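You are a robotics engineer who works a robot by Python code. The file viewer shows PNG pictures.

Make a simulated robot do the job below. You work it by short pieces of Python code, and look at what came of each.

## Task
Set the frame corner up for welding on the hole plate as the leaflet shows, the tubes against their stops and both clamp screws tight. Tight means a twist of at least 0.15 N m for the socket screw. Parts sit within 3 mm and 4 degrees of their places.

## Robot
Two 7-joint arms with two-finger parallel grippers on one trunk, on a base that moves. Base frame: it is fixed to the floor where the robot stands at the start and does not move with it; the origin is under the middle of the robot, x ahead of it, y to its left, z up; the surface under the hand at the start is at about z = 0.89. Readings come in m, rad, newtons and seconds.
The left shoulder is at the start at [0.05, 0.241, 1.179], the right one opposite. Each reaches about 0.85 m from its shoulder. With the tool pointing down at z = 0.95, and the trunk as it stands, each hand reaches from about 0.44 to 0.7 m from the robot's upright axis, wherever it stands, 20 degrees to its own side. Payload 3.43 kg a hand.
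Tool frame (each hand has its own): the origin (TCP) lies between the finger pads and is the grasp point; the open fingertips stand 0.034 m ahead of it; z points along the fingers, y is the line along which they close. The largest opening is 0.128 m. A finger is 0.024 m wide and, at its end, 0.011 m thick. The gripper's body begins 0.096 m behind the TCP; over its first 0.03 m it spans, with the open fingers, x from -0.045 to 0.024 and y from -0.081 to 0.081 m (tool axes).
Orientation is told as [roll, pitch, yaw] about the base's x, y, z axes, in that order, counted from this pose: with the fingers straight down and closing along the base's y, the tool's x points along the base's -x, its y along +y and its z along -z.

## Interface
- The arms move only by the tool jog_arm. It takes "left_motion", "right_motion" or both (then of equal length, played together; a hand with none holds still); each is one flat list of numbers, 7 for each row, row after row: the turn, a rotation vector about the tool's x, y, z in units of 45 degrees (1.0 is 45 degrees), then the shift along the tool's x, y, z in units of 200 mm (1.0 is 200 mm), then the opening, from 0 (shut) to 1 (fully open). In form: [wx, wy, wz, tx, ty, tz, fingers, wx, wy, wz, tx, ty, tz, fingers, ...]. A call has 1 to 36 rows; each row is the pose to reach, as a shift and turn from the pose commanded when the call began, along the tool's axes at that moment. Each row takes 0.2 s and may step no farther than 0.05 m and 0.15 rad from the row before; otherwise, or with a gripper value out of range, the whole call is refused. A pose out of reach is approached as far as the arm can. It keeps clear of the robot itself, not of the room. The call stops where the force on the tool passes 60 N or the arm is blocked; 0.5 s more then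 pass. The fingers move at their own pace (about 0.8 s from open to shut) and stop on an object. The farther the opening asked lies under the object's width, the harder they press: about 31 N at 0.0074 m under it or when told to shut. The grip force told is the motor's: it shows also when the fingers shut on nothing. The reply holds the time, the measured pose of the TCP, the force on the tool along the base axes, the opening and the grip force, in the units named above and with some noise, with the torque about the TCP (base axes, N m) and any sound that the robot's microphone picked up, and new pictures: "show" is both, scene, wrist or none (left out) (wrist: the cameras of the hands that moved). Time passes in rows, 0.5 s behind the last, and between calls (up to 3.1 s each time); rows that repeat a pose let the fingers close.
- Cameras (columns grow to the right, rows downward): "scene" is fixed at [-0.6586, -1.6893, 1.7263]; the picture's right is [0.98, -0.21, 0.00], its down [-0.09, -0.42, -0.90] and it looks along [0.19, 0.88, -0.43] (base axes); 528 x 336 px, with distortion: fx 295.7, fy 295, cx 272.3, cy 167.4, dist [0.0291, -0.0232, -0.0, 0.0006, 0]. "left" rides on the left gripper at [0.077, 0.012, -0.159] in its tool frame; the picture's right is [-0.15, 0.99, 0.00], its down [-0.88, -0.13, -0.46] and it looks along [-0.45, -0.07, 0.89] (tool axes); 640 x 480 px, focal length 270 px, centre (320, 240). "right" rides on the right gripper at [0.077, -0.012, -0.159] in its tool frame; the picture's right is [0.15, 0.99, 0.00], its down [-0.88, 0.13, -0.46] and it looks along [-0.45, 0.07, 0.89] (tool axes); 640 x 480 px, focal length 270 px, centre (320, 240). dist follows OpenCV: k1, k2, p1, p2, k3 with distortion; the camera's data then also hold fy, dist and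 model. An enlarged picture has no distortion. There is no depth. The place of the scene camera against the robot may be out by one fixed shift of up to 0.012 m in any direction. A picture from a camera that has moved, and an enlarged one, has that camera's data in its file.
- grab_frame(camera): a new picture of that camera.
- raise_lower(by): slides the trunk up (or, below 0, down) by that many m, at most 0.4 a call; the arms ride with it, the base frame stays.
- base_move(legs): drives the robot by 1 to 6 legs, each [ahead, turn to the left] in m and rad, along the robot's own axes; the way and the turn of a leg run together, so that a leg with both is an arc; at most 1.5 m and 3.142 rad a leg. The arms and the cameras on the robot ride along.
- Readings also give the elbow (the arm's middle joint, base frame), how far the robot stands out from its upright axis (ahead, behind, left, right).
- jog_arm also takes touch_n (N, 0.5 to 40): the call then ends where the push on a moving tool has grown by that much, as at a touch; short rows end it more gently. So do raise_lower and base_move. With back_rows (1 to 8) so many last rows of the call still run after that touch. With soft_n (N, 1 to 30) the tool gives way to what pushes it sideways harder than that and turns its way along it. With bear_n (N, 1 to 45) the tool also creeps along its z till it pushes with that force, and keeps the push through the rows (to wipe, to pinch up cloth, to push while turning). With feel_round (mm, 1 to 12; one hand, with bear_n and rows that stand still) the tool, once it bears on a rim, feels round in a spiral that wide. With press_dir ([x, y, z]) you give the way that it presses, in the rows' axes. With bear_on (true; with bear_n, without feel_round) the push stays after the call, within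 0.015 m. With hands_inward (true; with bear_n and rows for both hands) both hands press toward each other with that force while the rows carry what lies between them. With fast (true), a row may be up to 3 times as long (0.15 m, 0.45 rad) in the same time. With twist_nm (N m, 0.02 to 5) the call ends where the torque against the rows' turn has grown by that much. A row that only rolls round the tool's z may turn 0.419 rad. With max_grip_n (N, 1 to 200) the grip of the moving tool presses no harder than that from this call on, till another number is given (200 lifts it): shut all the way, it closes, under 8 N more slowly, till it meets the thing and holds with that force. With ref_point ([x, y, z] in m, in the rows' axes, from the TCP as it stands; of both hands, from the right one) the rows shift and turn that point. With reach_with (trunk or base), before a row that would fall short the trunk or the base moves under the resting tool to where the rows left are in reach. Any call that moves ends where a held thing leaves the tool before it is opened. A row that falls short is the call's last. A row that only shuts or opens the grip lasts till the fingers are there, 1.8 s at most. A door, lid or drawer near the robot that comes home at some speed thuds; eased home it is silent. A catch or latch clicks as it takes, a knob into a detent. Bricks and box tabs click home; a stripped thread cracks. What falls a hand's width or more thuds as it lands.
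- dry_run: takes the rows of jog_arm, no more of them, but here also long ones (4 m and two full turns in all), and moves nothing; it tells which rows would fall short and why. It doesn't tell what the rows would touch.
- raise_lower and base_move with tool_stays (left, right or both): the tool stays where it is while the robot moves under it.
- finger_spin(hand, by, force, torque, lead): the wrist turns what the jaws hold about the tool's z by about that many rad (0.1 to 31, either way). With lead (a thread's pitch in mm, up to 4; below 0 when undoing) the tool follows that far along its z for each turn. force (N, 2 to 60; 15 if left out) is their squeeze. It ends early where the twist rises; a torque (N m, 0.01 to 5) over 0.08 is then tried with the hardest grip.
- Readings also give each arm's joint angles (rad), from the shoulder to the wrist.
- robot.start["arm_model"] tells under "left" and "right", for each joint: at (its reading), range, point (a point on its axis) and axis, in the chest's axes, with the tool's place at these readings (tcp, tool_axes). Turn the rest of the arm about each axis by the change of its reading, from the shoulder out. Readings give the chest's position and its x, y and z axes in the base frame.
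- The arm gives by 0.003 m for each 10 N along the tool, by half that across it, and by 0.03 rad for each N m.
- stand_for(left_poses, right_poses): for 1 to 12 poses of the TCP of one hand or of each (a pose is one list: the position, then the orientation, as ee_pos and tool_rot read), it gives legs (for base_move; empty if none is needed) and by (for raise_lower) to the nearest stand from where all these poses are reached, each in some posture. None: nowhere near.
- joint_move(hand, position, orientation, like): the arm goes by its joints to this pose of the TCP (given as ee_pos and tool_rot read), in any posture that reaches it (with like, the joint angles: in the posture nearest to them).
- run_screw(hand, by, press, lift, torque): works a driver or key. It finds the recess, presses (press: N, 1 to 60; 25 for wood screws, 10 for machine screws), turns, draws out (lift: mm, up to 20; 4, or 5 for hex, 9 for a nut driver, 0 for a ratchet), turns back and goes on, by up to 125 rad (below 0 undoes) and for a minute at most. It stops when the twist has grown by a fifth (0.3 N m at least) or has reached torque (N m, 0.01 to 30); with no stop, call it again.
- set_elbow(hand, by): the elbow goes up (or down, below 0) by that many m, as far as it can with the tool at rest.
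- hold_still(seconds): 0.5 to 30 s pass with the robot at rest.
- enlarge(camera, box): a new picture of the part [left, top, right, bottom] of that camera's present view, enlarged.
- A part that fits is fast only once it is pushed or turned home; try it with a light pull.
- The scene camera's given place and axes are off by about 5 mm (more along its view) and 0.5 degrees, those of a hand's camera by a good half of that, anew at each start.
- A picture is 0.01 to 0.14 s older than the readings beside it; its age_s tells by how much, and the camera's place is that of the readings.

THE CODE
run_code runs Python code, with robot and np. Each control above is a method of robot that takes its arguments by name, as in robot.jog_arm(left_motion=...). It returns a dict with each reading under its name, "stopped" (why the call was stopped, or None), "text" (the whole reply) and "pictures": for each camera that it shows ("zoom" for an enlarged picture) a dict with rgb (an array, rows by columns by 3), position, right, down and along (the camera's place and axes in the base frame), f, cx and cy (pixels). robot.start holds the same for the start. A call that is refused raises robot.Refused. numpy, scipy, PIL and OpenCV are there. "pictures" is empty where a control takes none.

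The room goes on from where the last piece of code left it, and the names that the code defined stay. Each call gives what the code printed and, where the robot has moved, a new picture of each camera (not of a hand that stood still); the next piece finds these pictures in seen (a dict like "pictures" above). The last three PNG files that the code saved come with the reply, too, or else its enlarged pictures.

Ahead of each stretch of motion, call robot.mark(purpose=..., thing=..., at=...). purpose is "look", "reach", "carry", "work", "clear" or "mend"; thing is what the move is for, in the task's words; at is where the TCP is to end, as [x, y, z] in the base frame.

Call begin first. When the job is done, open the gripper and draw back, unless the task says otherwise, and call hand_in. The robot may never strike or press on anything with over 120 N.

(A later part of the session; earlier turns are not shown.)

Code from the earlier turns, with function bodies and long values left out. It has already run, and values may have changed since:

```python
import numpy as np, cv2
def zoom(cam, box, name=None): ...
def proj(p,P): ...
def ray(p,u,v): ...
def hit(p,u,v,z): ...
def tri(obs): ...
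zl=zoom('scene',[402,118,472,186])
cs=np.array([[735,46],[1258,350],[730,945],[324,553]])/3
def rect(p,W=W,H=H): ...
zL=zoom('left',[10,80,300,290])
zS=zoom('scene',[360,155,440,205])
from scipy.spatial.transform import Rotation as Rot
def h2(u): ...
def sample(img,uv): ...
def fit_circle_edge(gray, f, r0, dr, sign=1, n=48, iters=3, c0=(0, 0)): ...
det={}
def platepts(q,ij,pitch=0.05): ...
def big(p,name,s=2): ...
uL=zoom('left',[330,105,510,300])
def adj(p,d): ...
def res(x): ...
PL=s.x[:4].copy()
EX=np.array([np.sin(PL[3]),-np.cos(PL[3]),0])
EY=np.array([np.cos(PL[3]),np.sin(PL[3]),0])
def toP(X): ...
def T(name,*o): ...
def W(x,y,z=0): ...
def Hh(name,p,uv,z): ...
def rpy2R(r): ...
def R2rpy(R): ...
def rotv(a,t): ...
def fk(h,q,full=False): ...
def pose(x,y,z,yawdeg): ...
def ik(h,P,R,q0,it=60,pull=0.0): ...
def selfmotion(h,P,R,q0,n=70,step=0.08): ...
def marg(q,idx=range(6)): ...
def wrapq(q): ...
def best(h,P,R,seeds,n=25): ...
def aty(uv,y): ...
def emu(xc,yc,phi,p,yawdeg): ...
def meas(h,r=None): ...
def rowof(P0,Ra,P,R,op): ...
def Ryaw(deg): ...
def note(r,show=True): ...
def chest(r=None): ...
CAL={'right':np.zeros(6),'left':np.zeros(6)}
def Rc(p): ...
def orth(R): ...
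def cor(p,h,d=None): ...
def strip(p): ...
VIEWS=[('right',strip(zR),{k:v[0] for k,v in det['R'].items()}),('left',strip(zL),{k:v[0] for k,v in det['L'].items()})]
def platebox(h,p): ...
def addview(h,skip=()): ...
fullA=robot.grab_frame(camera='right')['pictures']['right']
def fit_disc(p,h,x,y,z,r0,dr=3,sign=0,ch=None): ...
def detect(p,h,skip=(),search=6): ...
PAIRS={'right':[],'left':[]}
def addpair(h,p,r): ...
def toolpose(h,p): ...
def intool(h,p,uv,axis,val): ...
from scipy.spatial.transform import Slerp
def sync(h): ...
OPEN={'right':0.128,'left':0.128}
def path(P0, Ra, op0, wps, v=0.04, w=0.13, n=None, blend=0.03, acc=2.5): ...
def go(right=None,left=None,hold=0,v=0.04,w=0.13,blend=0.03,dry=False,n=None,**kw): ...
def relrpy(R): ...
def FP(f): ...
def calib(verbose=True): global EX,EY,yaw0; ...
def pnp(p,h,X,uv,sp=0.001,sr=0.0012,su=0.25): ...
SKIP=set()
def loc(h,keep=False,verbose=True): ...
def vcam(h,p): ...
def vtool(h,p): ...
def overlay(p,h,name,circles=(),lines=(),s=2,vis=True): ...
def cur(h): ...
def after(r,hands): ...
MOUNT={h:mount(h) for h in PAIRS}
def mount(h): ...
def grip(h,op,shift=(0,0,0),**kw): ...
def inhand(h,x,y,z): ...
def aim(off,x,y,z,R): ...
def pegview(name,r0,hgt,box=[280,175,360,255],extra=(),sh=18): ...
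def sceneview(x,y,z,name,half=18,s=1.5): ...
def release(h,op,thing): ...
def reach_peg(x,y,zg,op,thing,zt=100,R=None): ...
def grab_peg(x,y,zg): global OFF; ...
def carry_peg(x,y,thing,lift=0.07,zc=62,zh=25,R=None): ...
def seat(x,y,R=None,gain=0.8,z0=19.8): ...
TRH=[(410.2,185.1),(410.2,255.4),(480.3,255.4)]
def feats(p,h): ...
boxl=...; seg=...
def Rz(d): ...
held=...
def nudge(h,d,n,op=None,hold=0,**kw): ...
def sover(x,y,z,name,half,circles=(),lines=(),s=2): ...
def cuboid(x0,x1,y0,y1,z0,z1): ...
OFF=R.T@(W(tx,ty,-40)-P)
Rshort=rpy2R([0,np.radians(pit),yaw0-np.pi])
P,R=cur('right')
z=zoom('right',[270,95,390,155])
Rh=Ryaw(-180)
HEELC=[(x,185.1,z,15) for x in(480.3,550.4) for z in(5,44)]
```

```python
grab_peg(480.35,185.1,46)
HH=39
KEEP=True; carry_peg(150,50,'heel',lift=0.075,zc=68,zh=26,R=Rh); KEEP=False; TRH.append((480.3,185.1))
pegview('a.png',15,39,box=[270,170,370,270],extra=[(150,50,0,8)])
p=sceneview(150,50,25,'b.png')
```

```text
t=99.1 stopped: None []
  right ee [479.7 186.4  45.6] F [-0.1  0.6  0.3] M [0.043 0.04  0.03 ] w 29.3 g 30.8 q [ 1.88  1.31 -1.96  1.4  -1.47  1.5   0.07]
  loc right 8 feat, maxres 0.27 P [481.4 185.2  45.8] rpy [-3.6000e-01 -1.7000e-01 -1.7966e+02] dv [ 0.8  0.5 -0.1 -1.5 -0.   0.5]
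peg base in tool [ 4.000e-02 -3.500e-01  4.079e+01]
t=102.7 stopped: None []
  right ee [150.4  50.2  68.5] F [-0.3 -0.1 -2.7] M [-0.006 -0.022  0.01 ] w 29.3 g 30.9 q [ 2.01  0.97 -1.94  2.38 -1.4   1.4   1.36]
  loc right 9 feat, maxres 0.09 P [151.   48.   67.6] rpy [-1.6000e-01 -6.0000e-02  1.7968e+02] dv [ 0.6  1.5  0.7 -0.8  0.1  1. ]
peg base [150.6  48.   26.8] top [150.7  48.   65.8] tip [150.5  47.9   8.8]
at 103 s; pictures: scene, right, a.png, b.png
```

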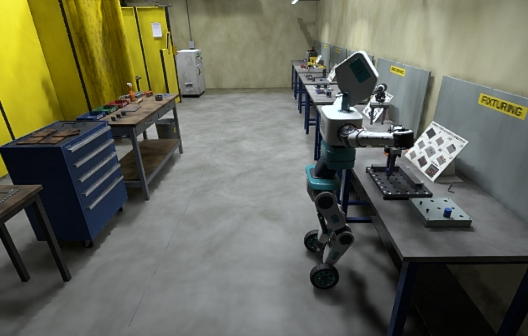

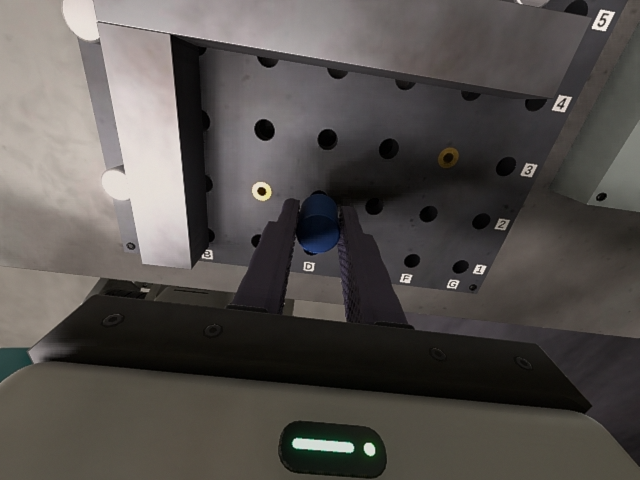

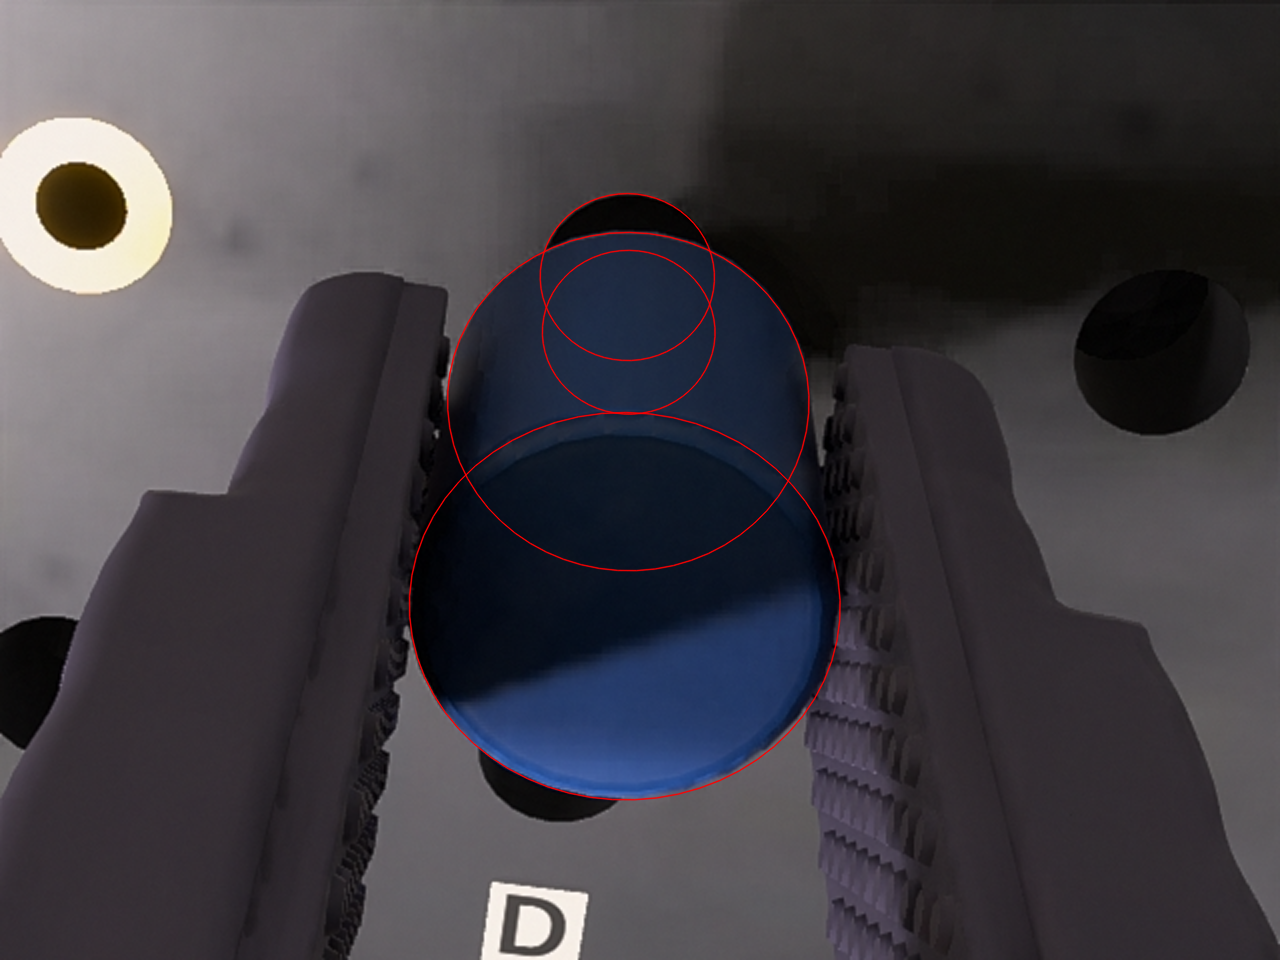

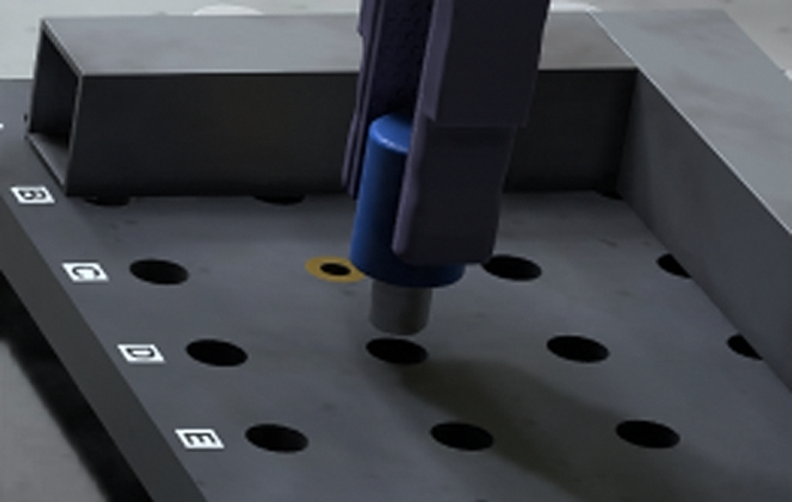

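```python
b=seat(150,50,R=Rh,gain=0.9)
p=sceneview(150,50,25,'b.png')
```

```text
t=104.3 stopped: stopped in row 6 (right hand): the force on the tool changed by as much as was asked; the commanded pose now lies on the row's line, as far along as the tool got ["stopped in row 6 (right hand): the force on the tool changed by as much as was asked; the commanded pose now lies on the row's line, as far along as the tool got"]
  right ee [150.4  52.3  59.9] F [-0.4  0.5 -2.9] M [0.047 0.02  0.   ] w 29.3 g 30.5 q [ 1.98  0.97 -1.95  2.37 -1.43  1.39  1.35]
  loc right 9 feat, maxres 0.09 P [151.   51.6  59.6] rpy [-5.0000e-02 -2.0000e-02 -1.7979e+02] dv [ 0.5  0.9 -0.3 -0.3  0.2 -0.3]
peg base [150.7  51.6  18.8]
at 104 s; pictures: scene, right, b.png
```

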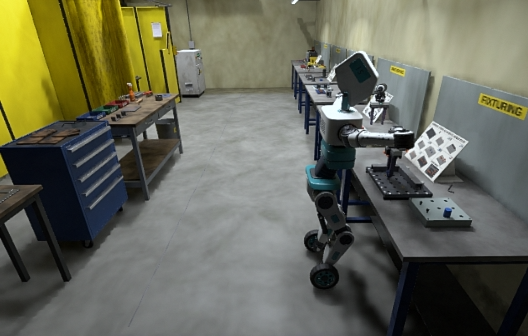

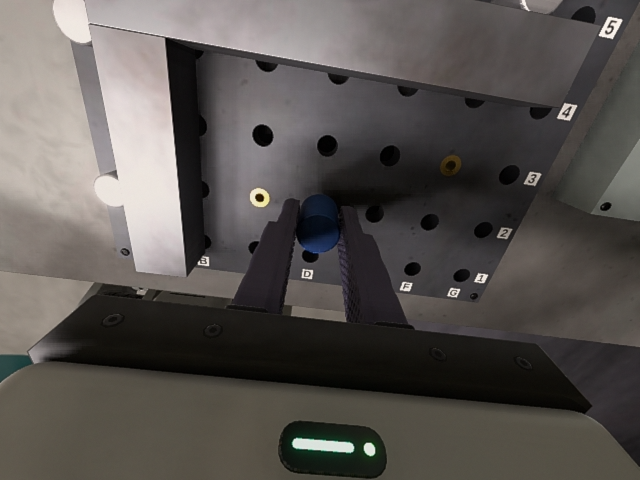

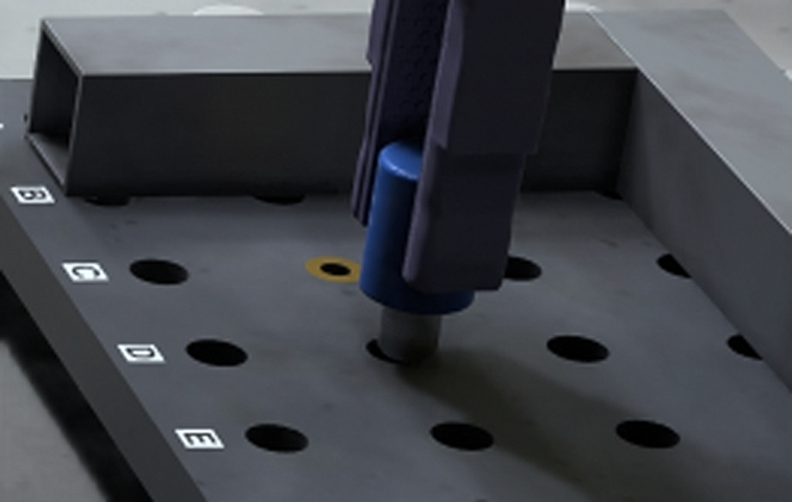

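```python
r=nudge('right',(-0.6,-1.4,0.3),2)
P,R=cur('right'); print(toP(P+R@OFF))
```

```text
t=105.2 stopped: None []
  right ee [150.   51.5  60.5] F [ 0.6 -0.2 -2.2] M [ 0.036 -0.023 -0.02 ] w 29.3 g 30.1 q [ 1.98  0.97 -1.94  2.38 -1.43  1.39  1.36]
  loc right 9 feat, maxres 0.10 P [150.4  49.9  60. ] rpy [-6.0000e-02 -4.0000e-02 -1.7977e+02] dv [ 0.9  1.8  0.9 -0.5 -0.4  1.2]
[150.   49.9  19.2]
at 105 s; pictures: scene, 527_zoom.png
```

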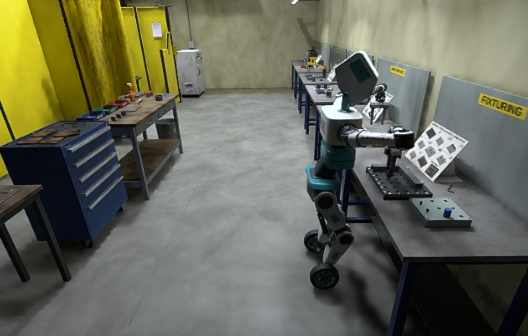

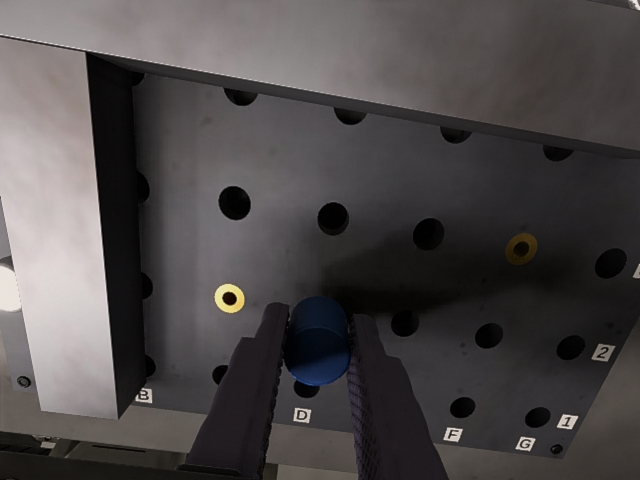

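```python
r=nudge('right',(0,0,-21.5),5,touch_n=8)
P,R=cur('right'); print(toP(P+R@OFF))
p=sceneview(150,50,25,'b.png')
```

```text
t=107.1 stopped: stopped in row 5 (right hand): the force on the tool changed by as much as was asked; the commanded pose now lies on the row's line, as far along as the tool got ["stopped in row 5 (right hand): the force on the tool changed by as much as was asked; the commanded pose now lies on the row's line, as far along as the tool got"]
  right ee [150.2  50.1  42.1] F [-0.5 -0.  -1.1] M [-0.002  0.01   0.02 ] w 29.3 g 30.6 q [ 1.94  0.96 -1.97  2.38 -1.5   1.36  1.37]
  loc right 10 feat, maxres 0.16 P [150.3  49.5  40.6] rpy [-2.0000e-02  0.0000e+00 -1.7979e+02] dv [ 0.5  0.7  1.9  0.2 -0.3  0.2]
[149.9  49.6  -0.2]
at 107 s; pictures: scene, right, b.png
```

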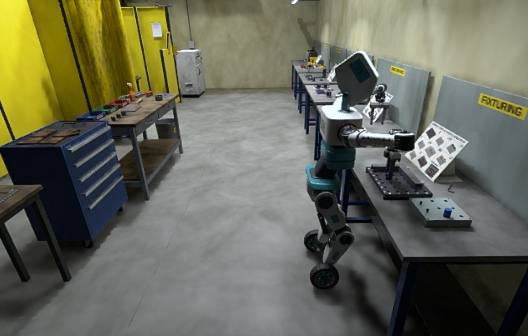

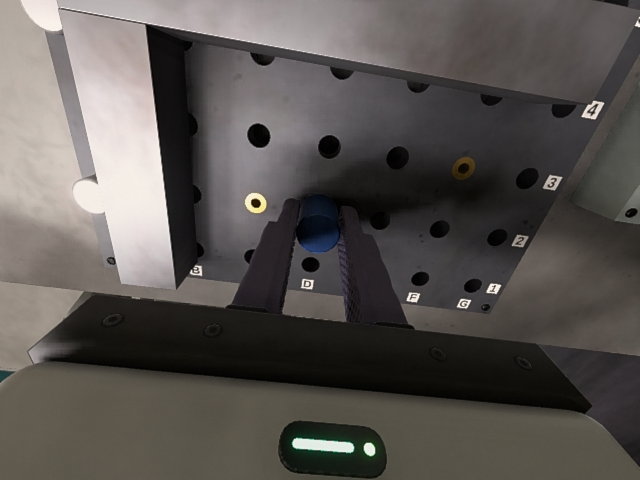

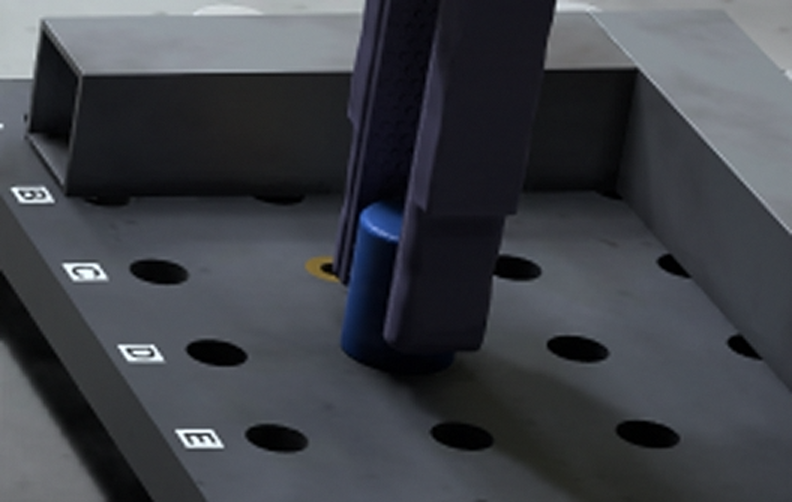

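```python
release('right',0.052,'heel'); SKIP.add((3,1))
reach_peg(550.6,185.0,50,0.052,'heel',R=Rh)
overlay(zoom('right',[260,160,380,280]),'right','a.png',circles=HEELC[2:])
```

```text
t=107.6 stopped: None []
  right ee [150.2  50.2  42.1] F [-0.2 -0.4  0.5] M [-0.036  0.023  0.03 ] w 52.0 g 0.1 q [ 1.93  0.96 -1.97  2.38 -1.5   1.36  1.37]
  loc right 8 feat, maxres 0.18 P [150.2  49.6  40.6] rpy [-2.0000e-02 -1.0000e-02 -1.7978e+02] dv [ 0.4  0.7  1.9  0.2 -0.2  0.3]
t=111.2 stopped: None []
  right ee [551.3 185.4  50.3] F [ 0.9  0.3 -0.2] M [0.01  0.002 0.   ] w 52.0 g 0.1 q [ 1.87  1.3  -1.97  1.15 -1.45  1.5  -0.15]
  loc right 7 feat, maxres 0.14 P [551.7 184.4  50.5] rpy [1.8000e-01 1.0000e-02 1.7981e+02] dv [ 0.8  0.   0.1 -1.1  1.  -0.5]
at 111 s; pictures: scene, right, a.png
```

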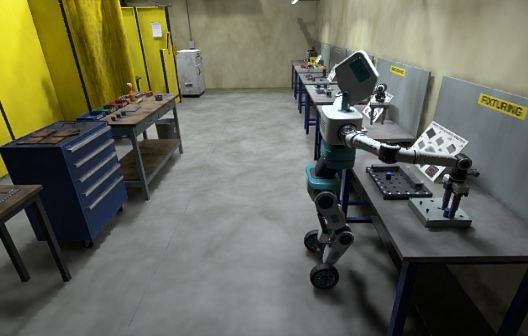

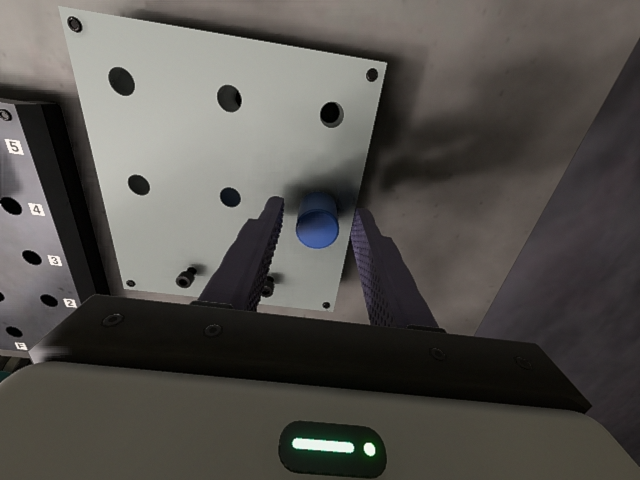

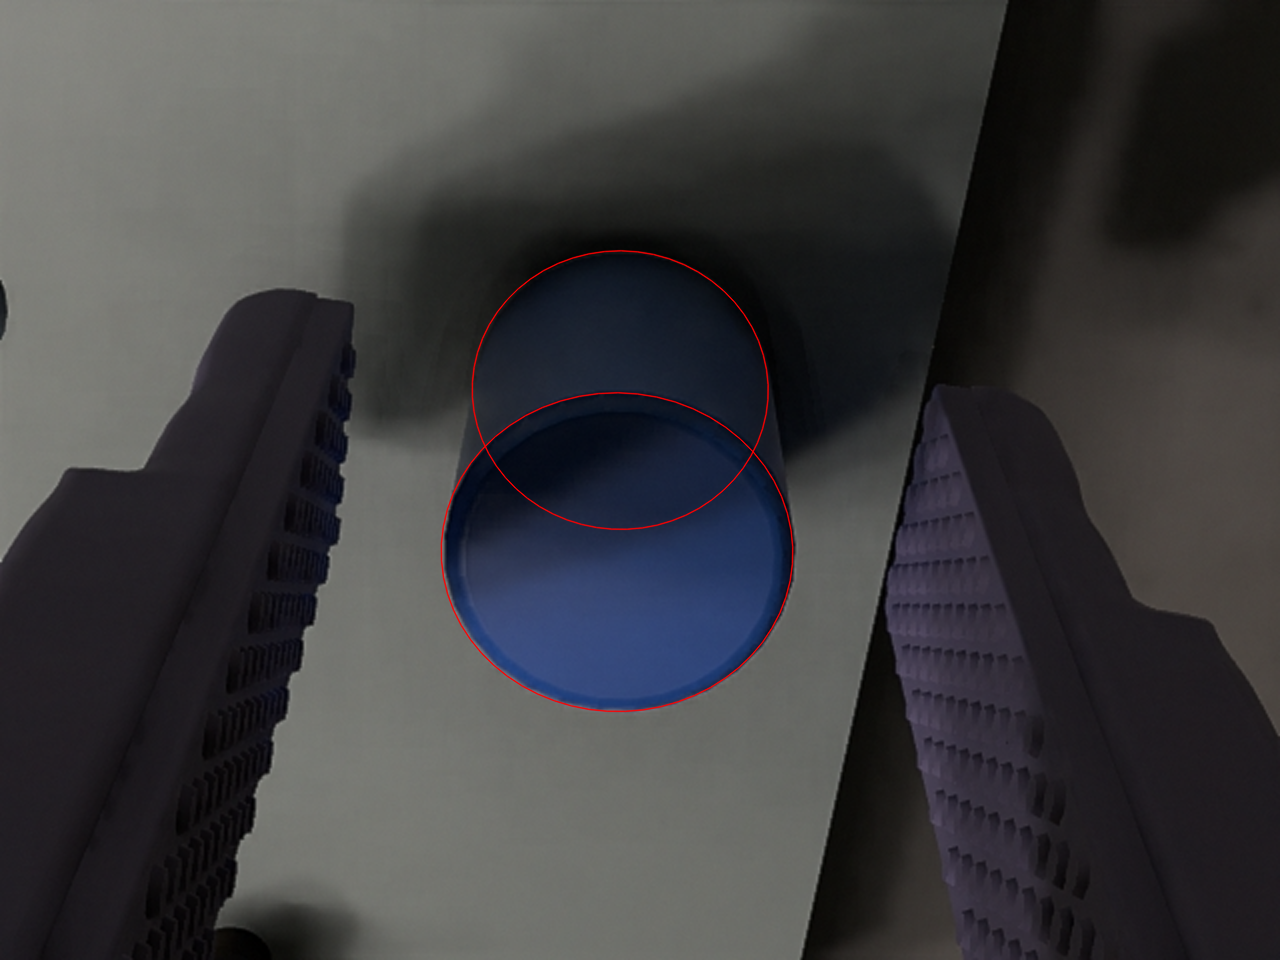

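```python
def path(P0,Ra,op0,wps,v=0.04,w=0.13,n=None,blend=0.03,acc=2.5):
    K=[(np.array(P0),Ra,op0)]+[(np.array(a),b,c) for a,b,c in wps]
    m=len(K)-1; rots=Slerp(np.arange(m+1),Rot.from_matrix([k[1] for k in K]))
    Ps=np.array([k[0] for k in K]); L=np.linalg.norm(np.diff(Ps,axis=0),axis=1)
    u=np.linspace(0,m,400*m+1); P=np.stack([np.interp(u,np.arange(m+1),Ps[:,i]) for i in range(3)],1)
    for k in range(1,m):
        b=min(blend,0.5*L[k-1],0.5*L[k])
        if b<1e-4: continue
        a0=k-b/L[k-1];a1=k+b/L[k]; A=Ps[k]+(Ps[k-1]-Ps[k])*b/L[k-1];B=Ps[k]+(Ps[k+1]-Ps[k])*b/L[k]
        sel=(u>=a0)&(u<=a1); t=np.interp(u[sel],[a0,k,a1],[0,.5,1])[:,None]
        P[sel]=(1-t)**2*A+2*t*(1-t)*Ps[k]+t**2*B
    Rr=rots(u); O=np.interp(u,np.arange(m+1),[k[2] for k in K])
    ds=np.maximum(np.linalg.norm(np.diff(P,axis=0),axis=1)/v,(Rr[:-1].inv()*Rr[1:]).magnitude()/w)+1e-7
    s=np.r_[0,np.cumsum(ds)]
    dec=DEC if s[-1]>6 else acc
    need=int(np.ceil(s[-1]+min((acc+dec)/2,np.sqrt(s[-1])*1.6))); need=max(need,2)
    if n is None: n=need
    tt=np.linspace(0,n,50*n+1); a=min(acc*n/need,n/2); b=min(dec*n/need,n-a); vv=np.minimum(1,np.minimum(tt/a,(n-tt)/b)); ss=np.cumsum(vv); ss=ss/ss[-1]*s[-1]
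    idx=np.clip(np.searchsorted(s,ss[50::50]-1e-9),0,len(u)-1); idx[-1]=len(u)-1
    return [(P[i],Rr[int(i)].as_matrix(),O[i]) for i in idx]
DEC=6
grab_peg(550.45,185.1,50)
P,Ra=cur('right')
t=go(right=[(P+[0,0,0.07],Ra,0),(aim(OFF,250,50,68,Rh),Rh,0),(aim(OFF,250,50,-2,Rh),Rh,0)],dry=True); print(t)
if t.startswith('every'):
    KEEP=True; carry_peg(250,50,'heel',lift=0.072,zc=68,zh=24,R=Rh); KEEP=False; TRH.append((550.4,185.1))
    pegview('a.png',15,39,box=[270,170,370,270],extra=[(250,50,0,8)])
```

```text
t=112.3 stopped: None []
  right ee [548.6 187.   51.4] F [ 0.9 -0.6 -0.2] M [0.015 0.024 0.01 ] w 29.4 g 31.1 q [ 1.87  1.29 -1.97  1.15 -1.45  1.5  -0.15]
  loc right 7 feat, maxres 0.20 P [550.5 185.6  50.6] rpy [1.4000e-01 9.0000e-02 1.7977e+02] dv [ 0.   0.7  0.1 -1.5  0.7 -0.4]
peg base in tool [-0.59 -0.35 45.64]
every row is in reach
t=116.0 stopped: None []
  right ee [249.8  50.5  71. ] F [-0.3  0.3 -2.3] M [0.   0.   0.03] w 29.4 g 31.1 q [ 1.98  1.36 -1.9   2.37 -1.46  1.57  1.  ]
  loc right 11 feat, maxres 0.27 P [249.3  48.5  71.4] rpy [ 7.0000e-02 -1.0000e-01 -1.7979e+02] dv [-0.1  0.7  0.5  0.1  0.9  0.7]
peg base [249.1  47.8  25.7] top [249.   47.9  64.7] tip [249.1  47.8   7.7]
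at 116 s; pictures: scene, right, a.png
```

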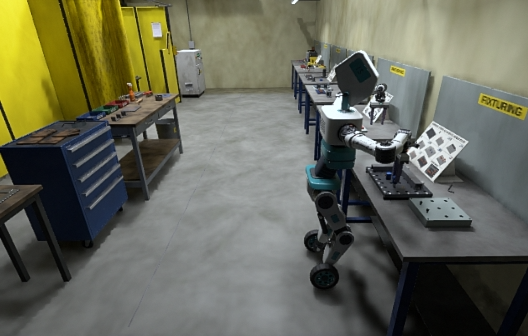

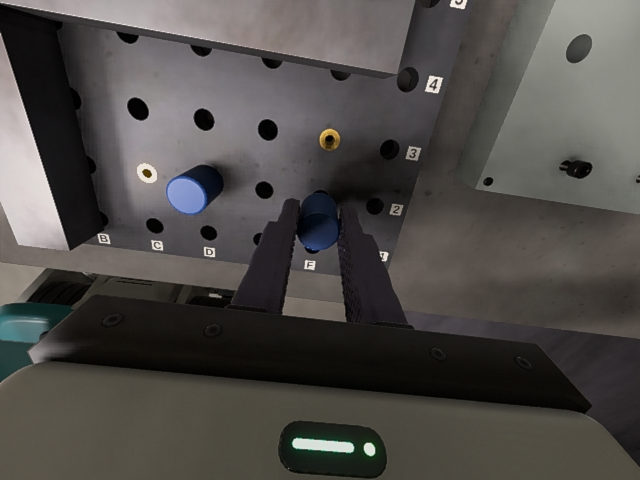

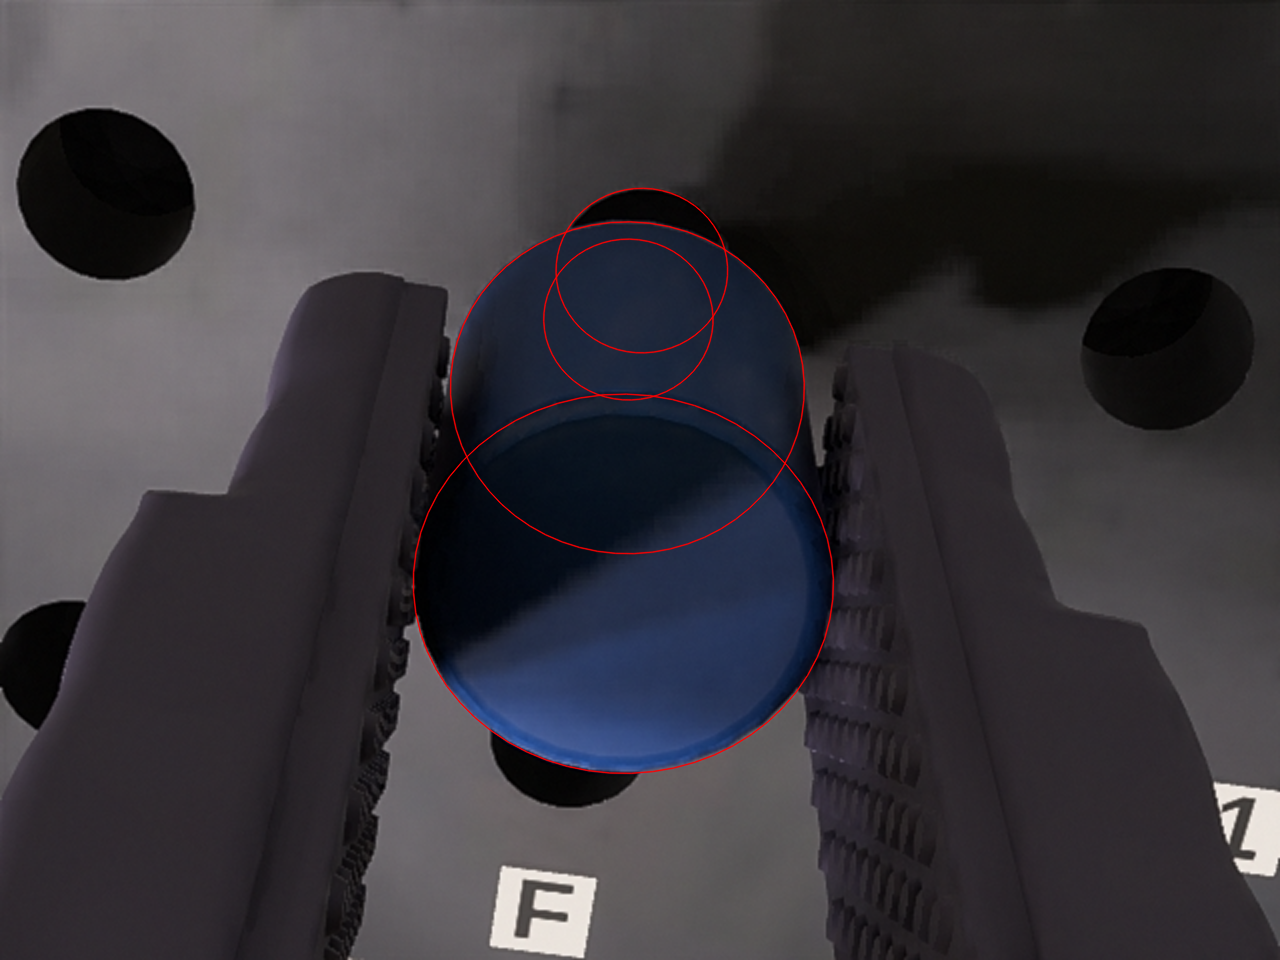

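```python
r=nudge('right',(0.6,1.4,-4.8),3)
P,R=cur('right'); b=toP(P+R@OFF); print(b)
if np.hypot(b[0]-250,b[1]-50)<0.6:
    r=nudge('right',(0.6*(250-b[0]),0.6*(50-b[1]),-b[2]-2.2),5,touch_n=8)
    P,R=cur('right'); print(toP(P+R@OFF))
p=sceneview(250,50,25,'b.png')
```

```text
t=117.0 stopped: None []
  right ee [249.9  52.   66.3] F [-0.2  0.7 -2.4] M [ 0.006 -0.029  0.   ] w 29.4 g 30.1 q [ 1.97  1.36 -1.9   2.36 -1.47  1.56  0.99]
  loc right 11 feat, maxres 0.17 P [251.1  50.3  65.9] rpy [ 1.2000e-01 -8.0000e-02 -1.7982e+02] dv [-0.   1.6  0.4 -0.1  0.2  0.4]
[250.9  49.6  20.2]
at 117 s; pictures: scene, right, b.png
```

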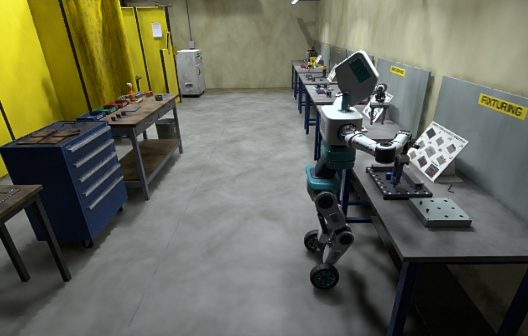

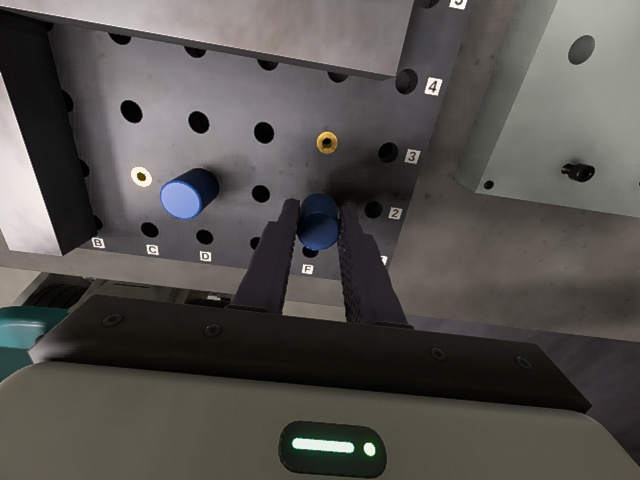

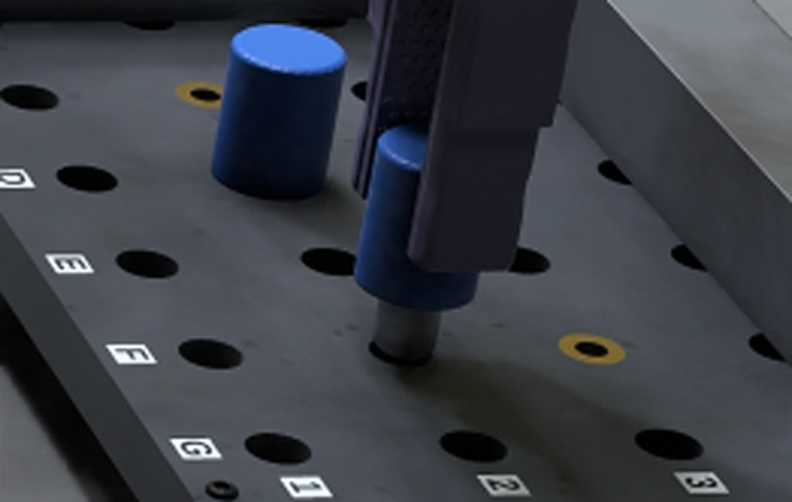

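```python
def rowsrel(h,ds,op=None,**kw):
    P,R=cur(h); op=OPEN[h] if op is None else op; rows=[]
    for d in ds:
        dv=R.T@(EX*d[0]+EY*d[1]+np.array([0,0,d[2]]))/1000/0.2; rows+=[0,0,0,*map(float,dv),op/0.128]
    r=robot.jog_arm(**{h+'_motion':rows},**kw); OPEN[h]=op
    return after(r,[h])
rowsrel('right',[(-0.6,0.3,z) for z in(-0.3,-1.2,-4,-9,-14,-19,-22.3)],touch_n=8)
P,R=cur('right'); print(toP(P+R@OFF))
p=sceneview(250,50,25,'b.png')
```

```text
t=118.7 stopped: None []
  right ee [248.4  52.3  45.4] F [ 3.3 -3.6  3.1] M [-0.12  -0.107  0.02 ] w 29.4 g 31.0 q [ 1.92  1.35 -1.94  2.36 -1.54  1.51  1.  ]
  loc right 12 feat, maxres 0.16 P [250.   50.4  45.3] rpy [ 3.2000e-01 -1.4000e-01 -1.7982e+02] dv [-0.2  0.9  1.7  0.3  2.4 -1.2]
[250.   49.7  -0.3]
at 119 s; pictures: scene, right, b.png
```

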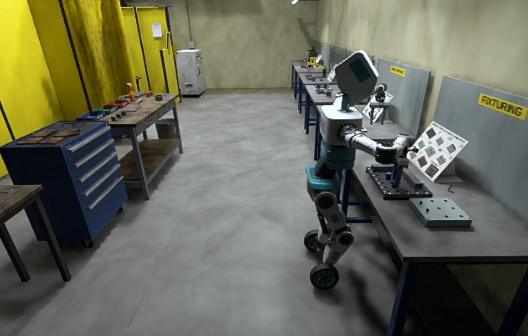

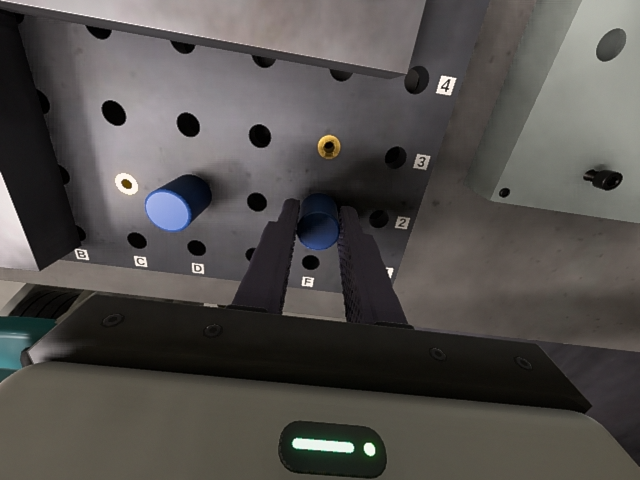

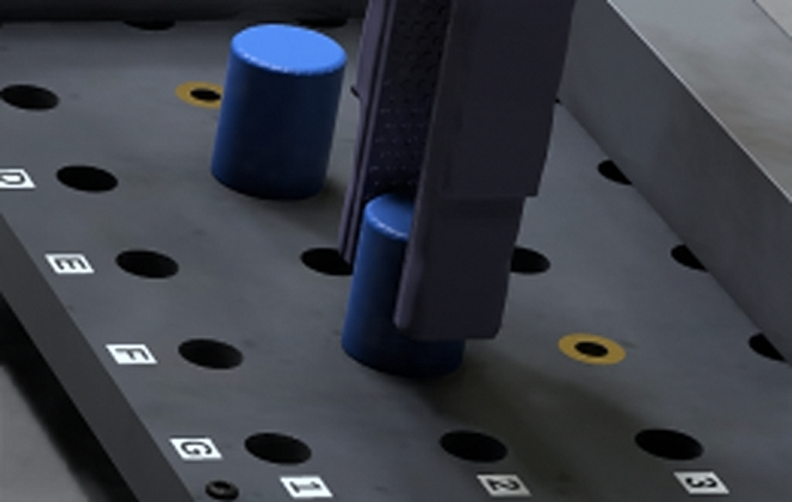

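```python
release('right',0.052,'heel'); SKIP.add((5,1))
pL=sync('left'); zl1=zoom('left',[0,0,290,200]); big(zl1,'a.png')
zl2=zoom('left',[30,110,170,190]); big(zl2,'b.png')
print(toP(cur('left')[0]))
sover(-330,400,20,'c.png',26)
```

```text
t=119.9 stopped: None []
  right ee [248.5  52.6  45.5] F [ 0.4  0.4 -0.2] M [-0.027 -0.016  0.03 ] w 52.1 g 0.1 q [ 1.92  1.35 -1.94  2.36 -1.53  1.51  1.  ]
  loc right 10 feat, maxres 0.14 P [250.2  50.6  45.4] rpy [   0.32   -0.18 -179.79] dv [-0.5  1.6  0.5 -0.5  0.8  0.5]
[-430.7  144.9  190.9]
at 120 s; pictures: scene, right, a.png, b.png, c.png
```

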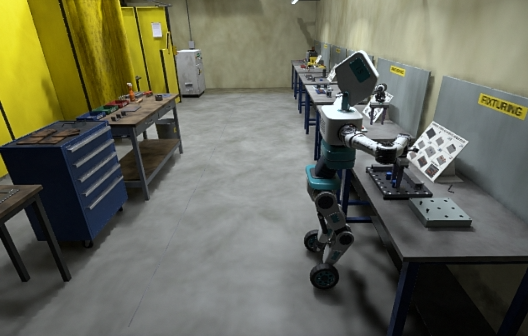

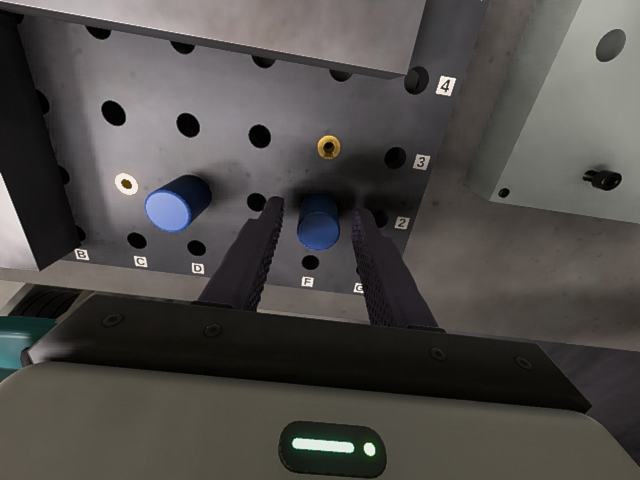

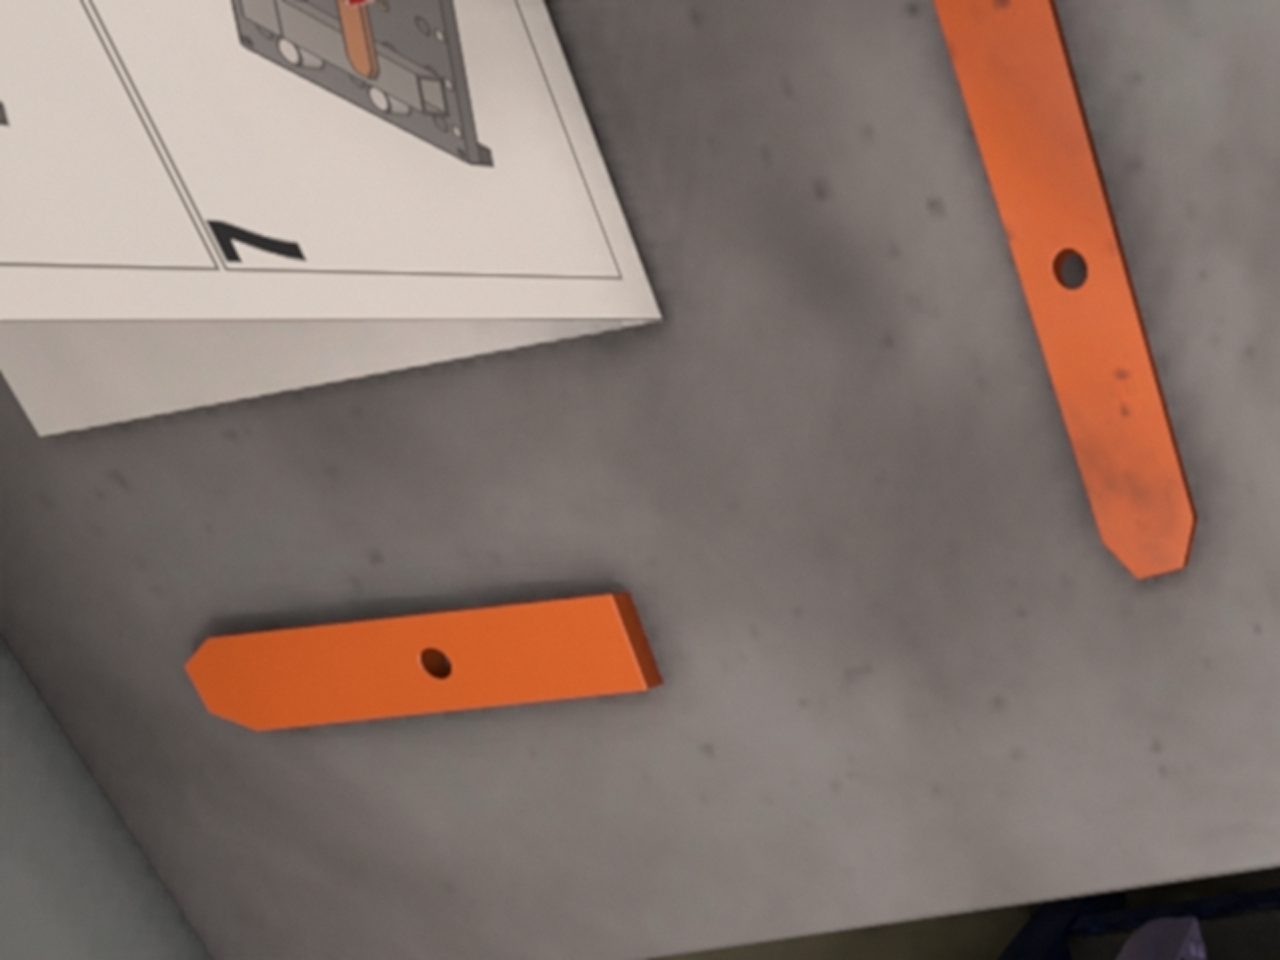

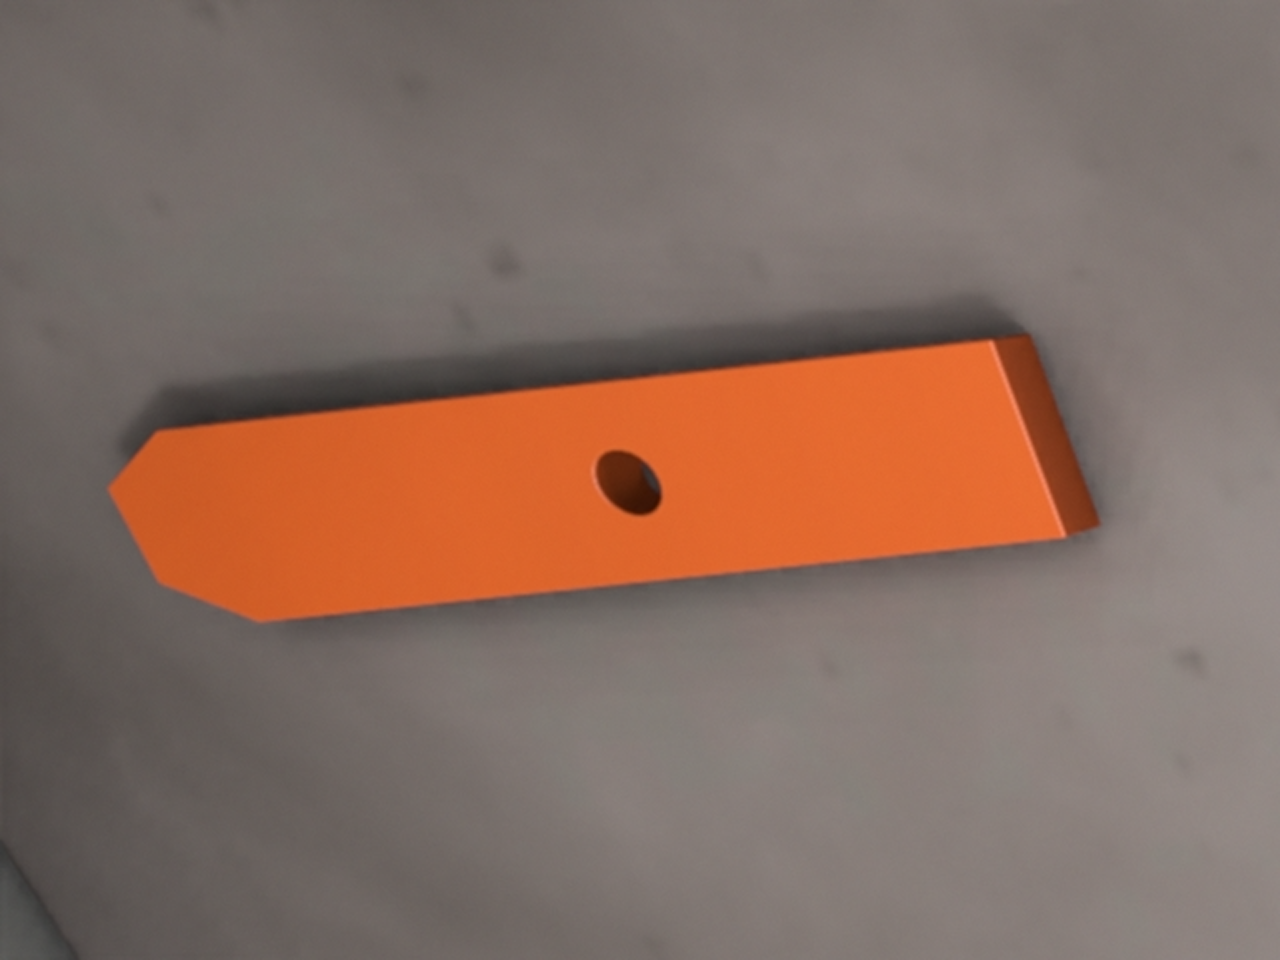

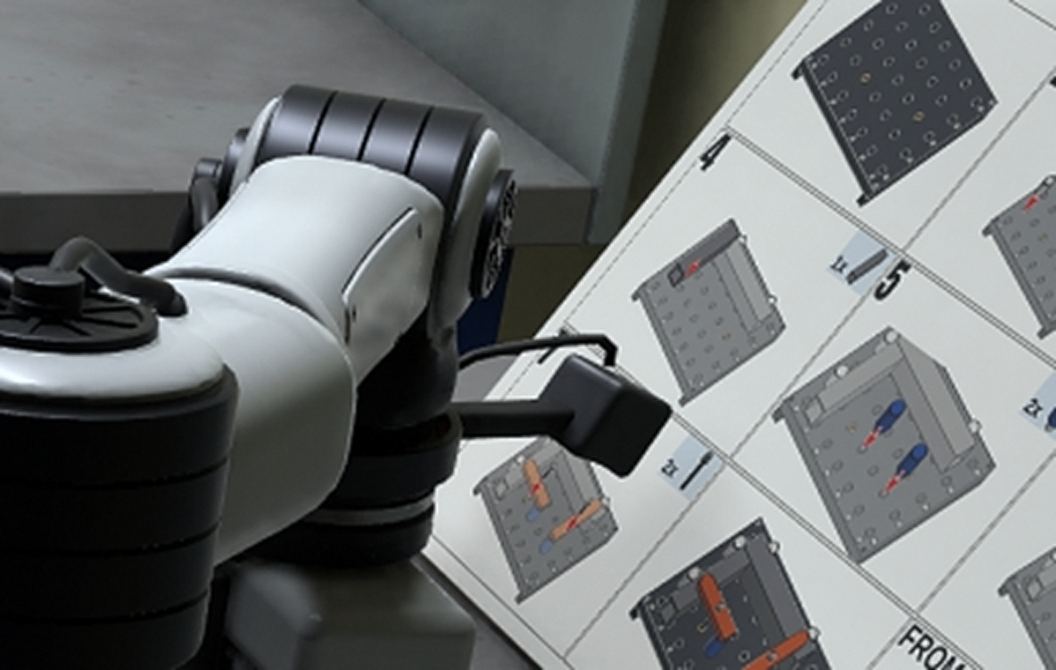

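```python
PLold=PL.copy(); calib(); print(len(VIEWS))
# scene camera again, against the refined plate
ij=np.array(list(det['S'].keys())); uv=np.array([v[0] for v in det['S'].values()])
CAL['scene']=np.zeros(6); d,e=pnp(zS,'scene',platepts(PL,ij),uv,sp=0.008,sr=0.008,su=0.15); CAL['scene']=d
Rg=Ryaw(-90);Rh=Ryaw(-180)
for h in PAIRS:
    A=np.array([a for a,b in PAIRS[h]])*1000; print(h,len(A),A.mean(0).round(2),A.std(0).round(2),MOUNT[h][0]*1000)
c1=cor(zl1,'left');c2=cor(zl2,'left')
ZT=PL[2]-0.04
for zt in(0.010,0.012):
    print('strap2',zt,[toP(hit(c2,*h2(uv),ZT+zt)) for uv in((993,340),(1065,537),(157,431),(260,622),(108,488),(159,582),(628,482))])
    print('strap1',zt,[toP(hit(c1,*h2(uv),ZT+zt)) for uv in((1070,269),(1104,542),(1196,518),(1140,579),(1185,568),(935,0),(1052,0))])
print('bottom',[toP(hit(c2,*h2(uv),ZT)) for uv in((1029,334),(1100,523))])
print('leaf',toP(hit(c1,*h2((662,320)),ZT)),toP(hit(c1,*h2((41,436)),ZT)))
# leaflet's top left corner from the scene picture, on the plane of its left edge
xl=toP(hit(c1,*h2((662,320)),ZT))[0]
cz=cor(zl,'scene')
for c0 in (cs[0],cs[3]):
    d=ray(cz,*c0); t=(xl/1000-(cz['position']-PL[:3])@EX)/(d@EX); print(toP(cz['position']+t*d))
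d=ray(c1,*h2((0,320)))
for y in (420,440,460): t=(y/1000-(c1['position']-PL[:3])@EY)/(d@EY); print(toP(c1['position']+t*d))
```

```text
PL [ 0.3282 -0.1108  0.8946 -0.2108] sd [0.42 0.3  1.68 1.54]
R [ 1.64  0.08 -1.54 -3.63 -1.28  0.57] [0.35 0.82 1.5  0.78 0.96 1.42]
L [-0.42  1.6   2.79  1.88 -1.24 -1.96] [0.6  0.98 1.55 0.9  1.12 1.53]
rms 0.32 per view [[ 0.41  0.14 -0.03 -0.14  0.14  0.09]
 [ 0.22  0.48  0.2  -0.32 -0.1   0.69]
 [-0.31 -0.42  0.1   0.14 -0.18  0.12]]
11
right 58 [  77.05  -11.61 -158.68] [0.84 0.97 0.91] [  77.39076701  -11.87664192 -159.25016949]
left 4 [  76.54   12.08 -161.05] [0.8  0.62 0.9 ] [  76.53894307   12.08198112 -161.04985788]
strap2 0.01 [array([-358.3,  375.2,  -30. ]), array([-385.9,  377. ,  -30. ]), array([-351.8,  502.2,  -30. ]), array([-379.5,  503.4,  -30. ]), array([-358.1,  514.2,  -30. ]), array([-371.8,  515. ,  -30. ]), array([-368.8,  437.5,  -30. ])]
strap1 0.01 [array([-299.6,  217.2,  -30. ]), array([-366.1,  226. ,  -30. ]), array([-363.9,  197.9,  -30. ]), array([-377.5,  218.1,  -30. ]), array([-376.5,  204.2,  -30. ]), array([-240.7,  234.6,  -30. ]), array([-245. ,  206.1,  -30. ])]
strap2 0.012 [array([-358.3,  374. ,  -28. ]), array([-385.7,  375.7,  -28. ]), array([-351.8,  500.3,  -28. ]), array([-379.4,  501.4,  -28. ]), array([-358.1,  512.2,  -28. ]), array([-371.7,  512.9,  -28. ]), array([-368.7,  435.9,  -28. ])]
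strap1 0.012 [array([-299.9,  216.7,  -28. ]), array([-366. ,  225.5,  -28. ]), array([-363.8,  197.5,  -28. ]), array([-377.4,  217.7,  -28. ]), array([-376.4,  203.8,  -28. ]), array([-241.3,  234.1,  -28. ]), array([-245.6,  205.7,  -28. ])]
bottom [array([-358.4,  376. ,  -40. ]), array([-385.5,  377.2,  -40. ])]
leaf [-292.6  335.4  -40. ] [-292.8  526.3  -40. ]
[-292.6  485.2  225. ]
[-292.6  335.2  -35.9]
[-288.3  420.    59.6]
[-283.6  440.    39.3]
[-278.8  460.    19.1]
at 120 s; pictures: none, as the robot has not moved
```

```python
for uv in((95,294),(538,343),(27,353),(590,405)):
    print(uv,[(intool('right',fullA,uv,2,z)*1000).round(1) for z in(-0.096,-0.101)],(intool('right',fullA,uv,0,0.024)*1000).round(1))
fl=zoom('left',[240,170,420,270]); big(fl,'a.png')
for z in(0.028,0.031,0.034):
    a=np.array([intool('left',zL,h2(uv),2,z)*1000 for uv in((983,604),(1021,719))]+[intool('left',uL,h2(uv),2,z)*1000 for uv in((592,413),(590,557))]); print(z,a.round(1).tolist(),a.mean(0).round(1))
big(zoom('right',[0,270,640,480]),'b.png')
```

```text
(95, 294) [array([ 17.2, -69.7, -96. ]), array([  21.9,  -65.1, -101. ])] [  24.   -63.1 -103.2]
(538, 343) [array([ 17.4,  72.4, -96. ]), array([  22.1,   66. , -101. ])] [  24.    63.4 -103. ]
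(27, 353) [array([-12.8, -98.8, -96. ]), array([  -5.8,  -92. , -101. ])] [  24.   -63.  -122.2]
(590, 405) [array([-11.5, 110. , -96. ]), array([  -4.6,  100.7, -101. ])] [  24.    62.4 -121.6]
0.028 [[11.4, -63.6, 28.0], [-10.4, -63.2, 28.0], [10.8, 66.3, 28.0], [-11.8, 66.0, 28.0]] [-0.   1.4 28. ]
0.031 [[10.4, -64.8, 31.0], [-11.8, -64.4, 31.0], [9.8, 67.2, 31.0], [-13.1, 66.9, 31.0]] [-1.2  1.2 31. ]
0.034 [[9.4, -66.0, 34.0], [-13.1, -65.6, 34.0], [8.7, 68.0, 34.0], [-14.5, 67.8, 34.0]] [-2.4  1.1 34. ]
at 120 s; pictures: a.png, b.png
```

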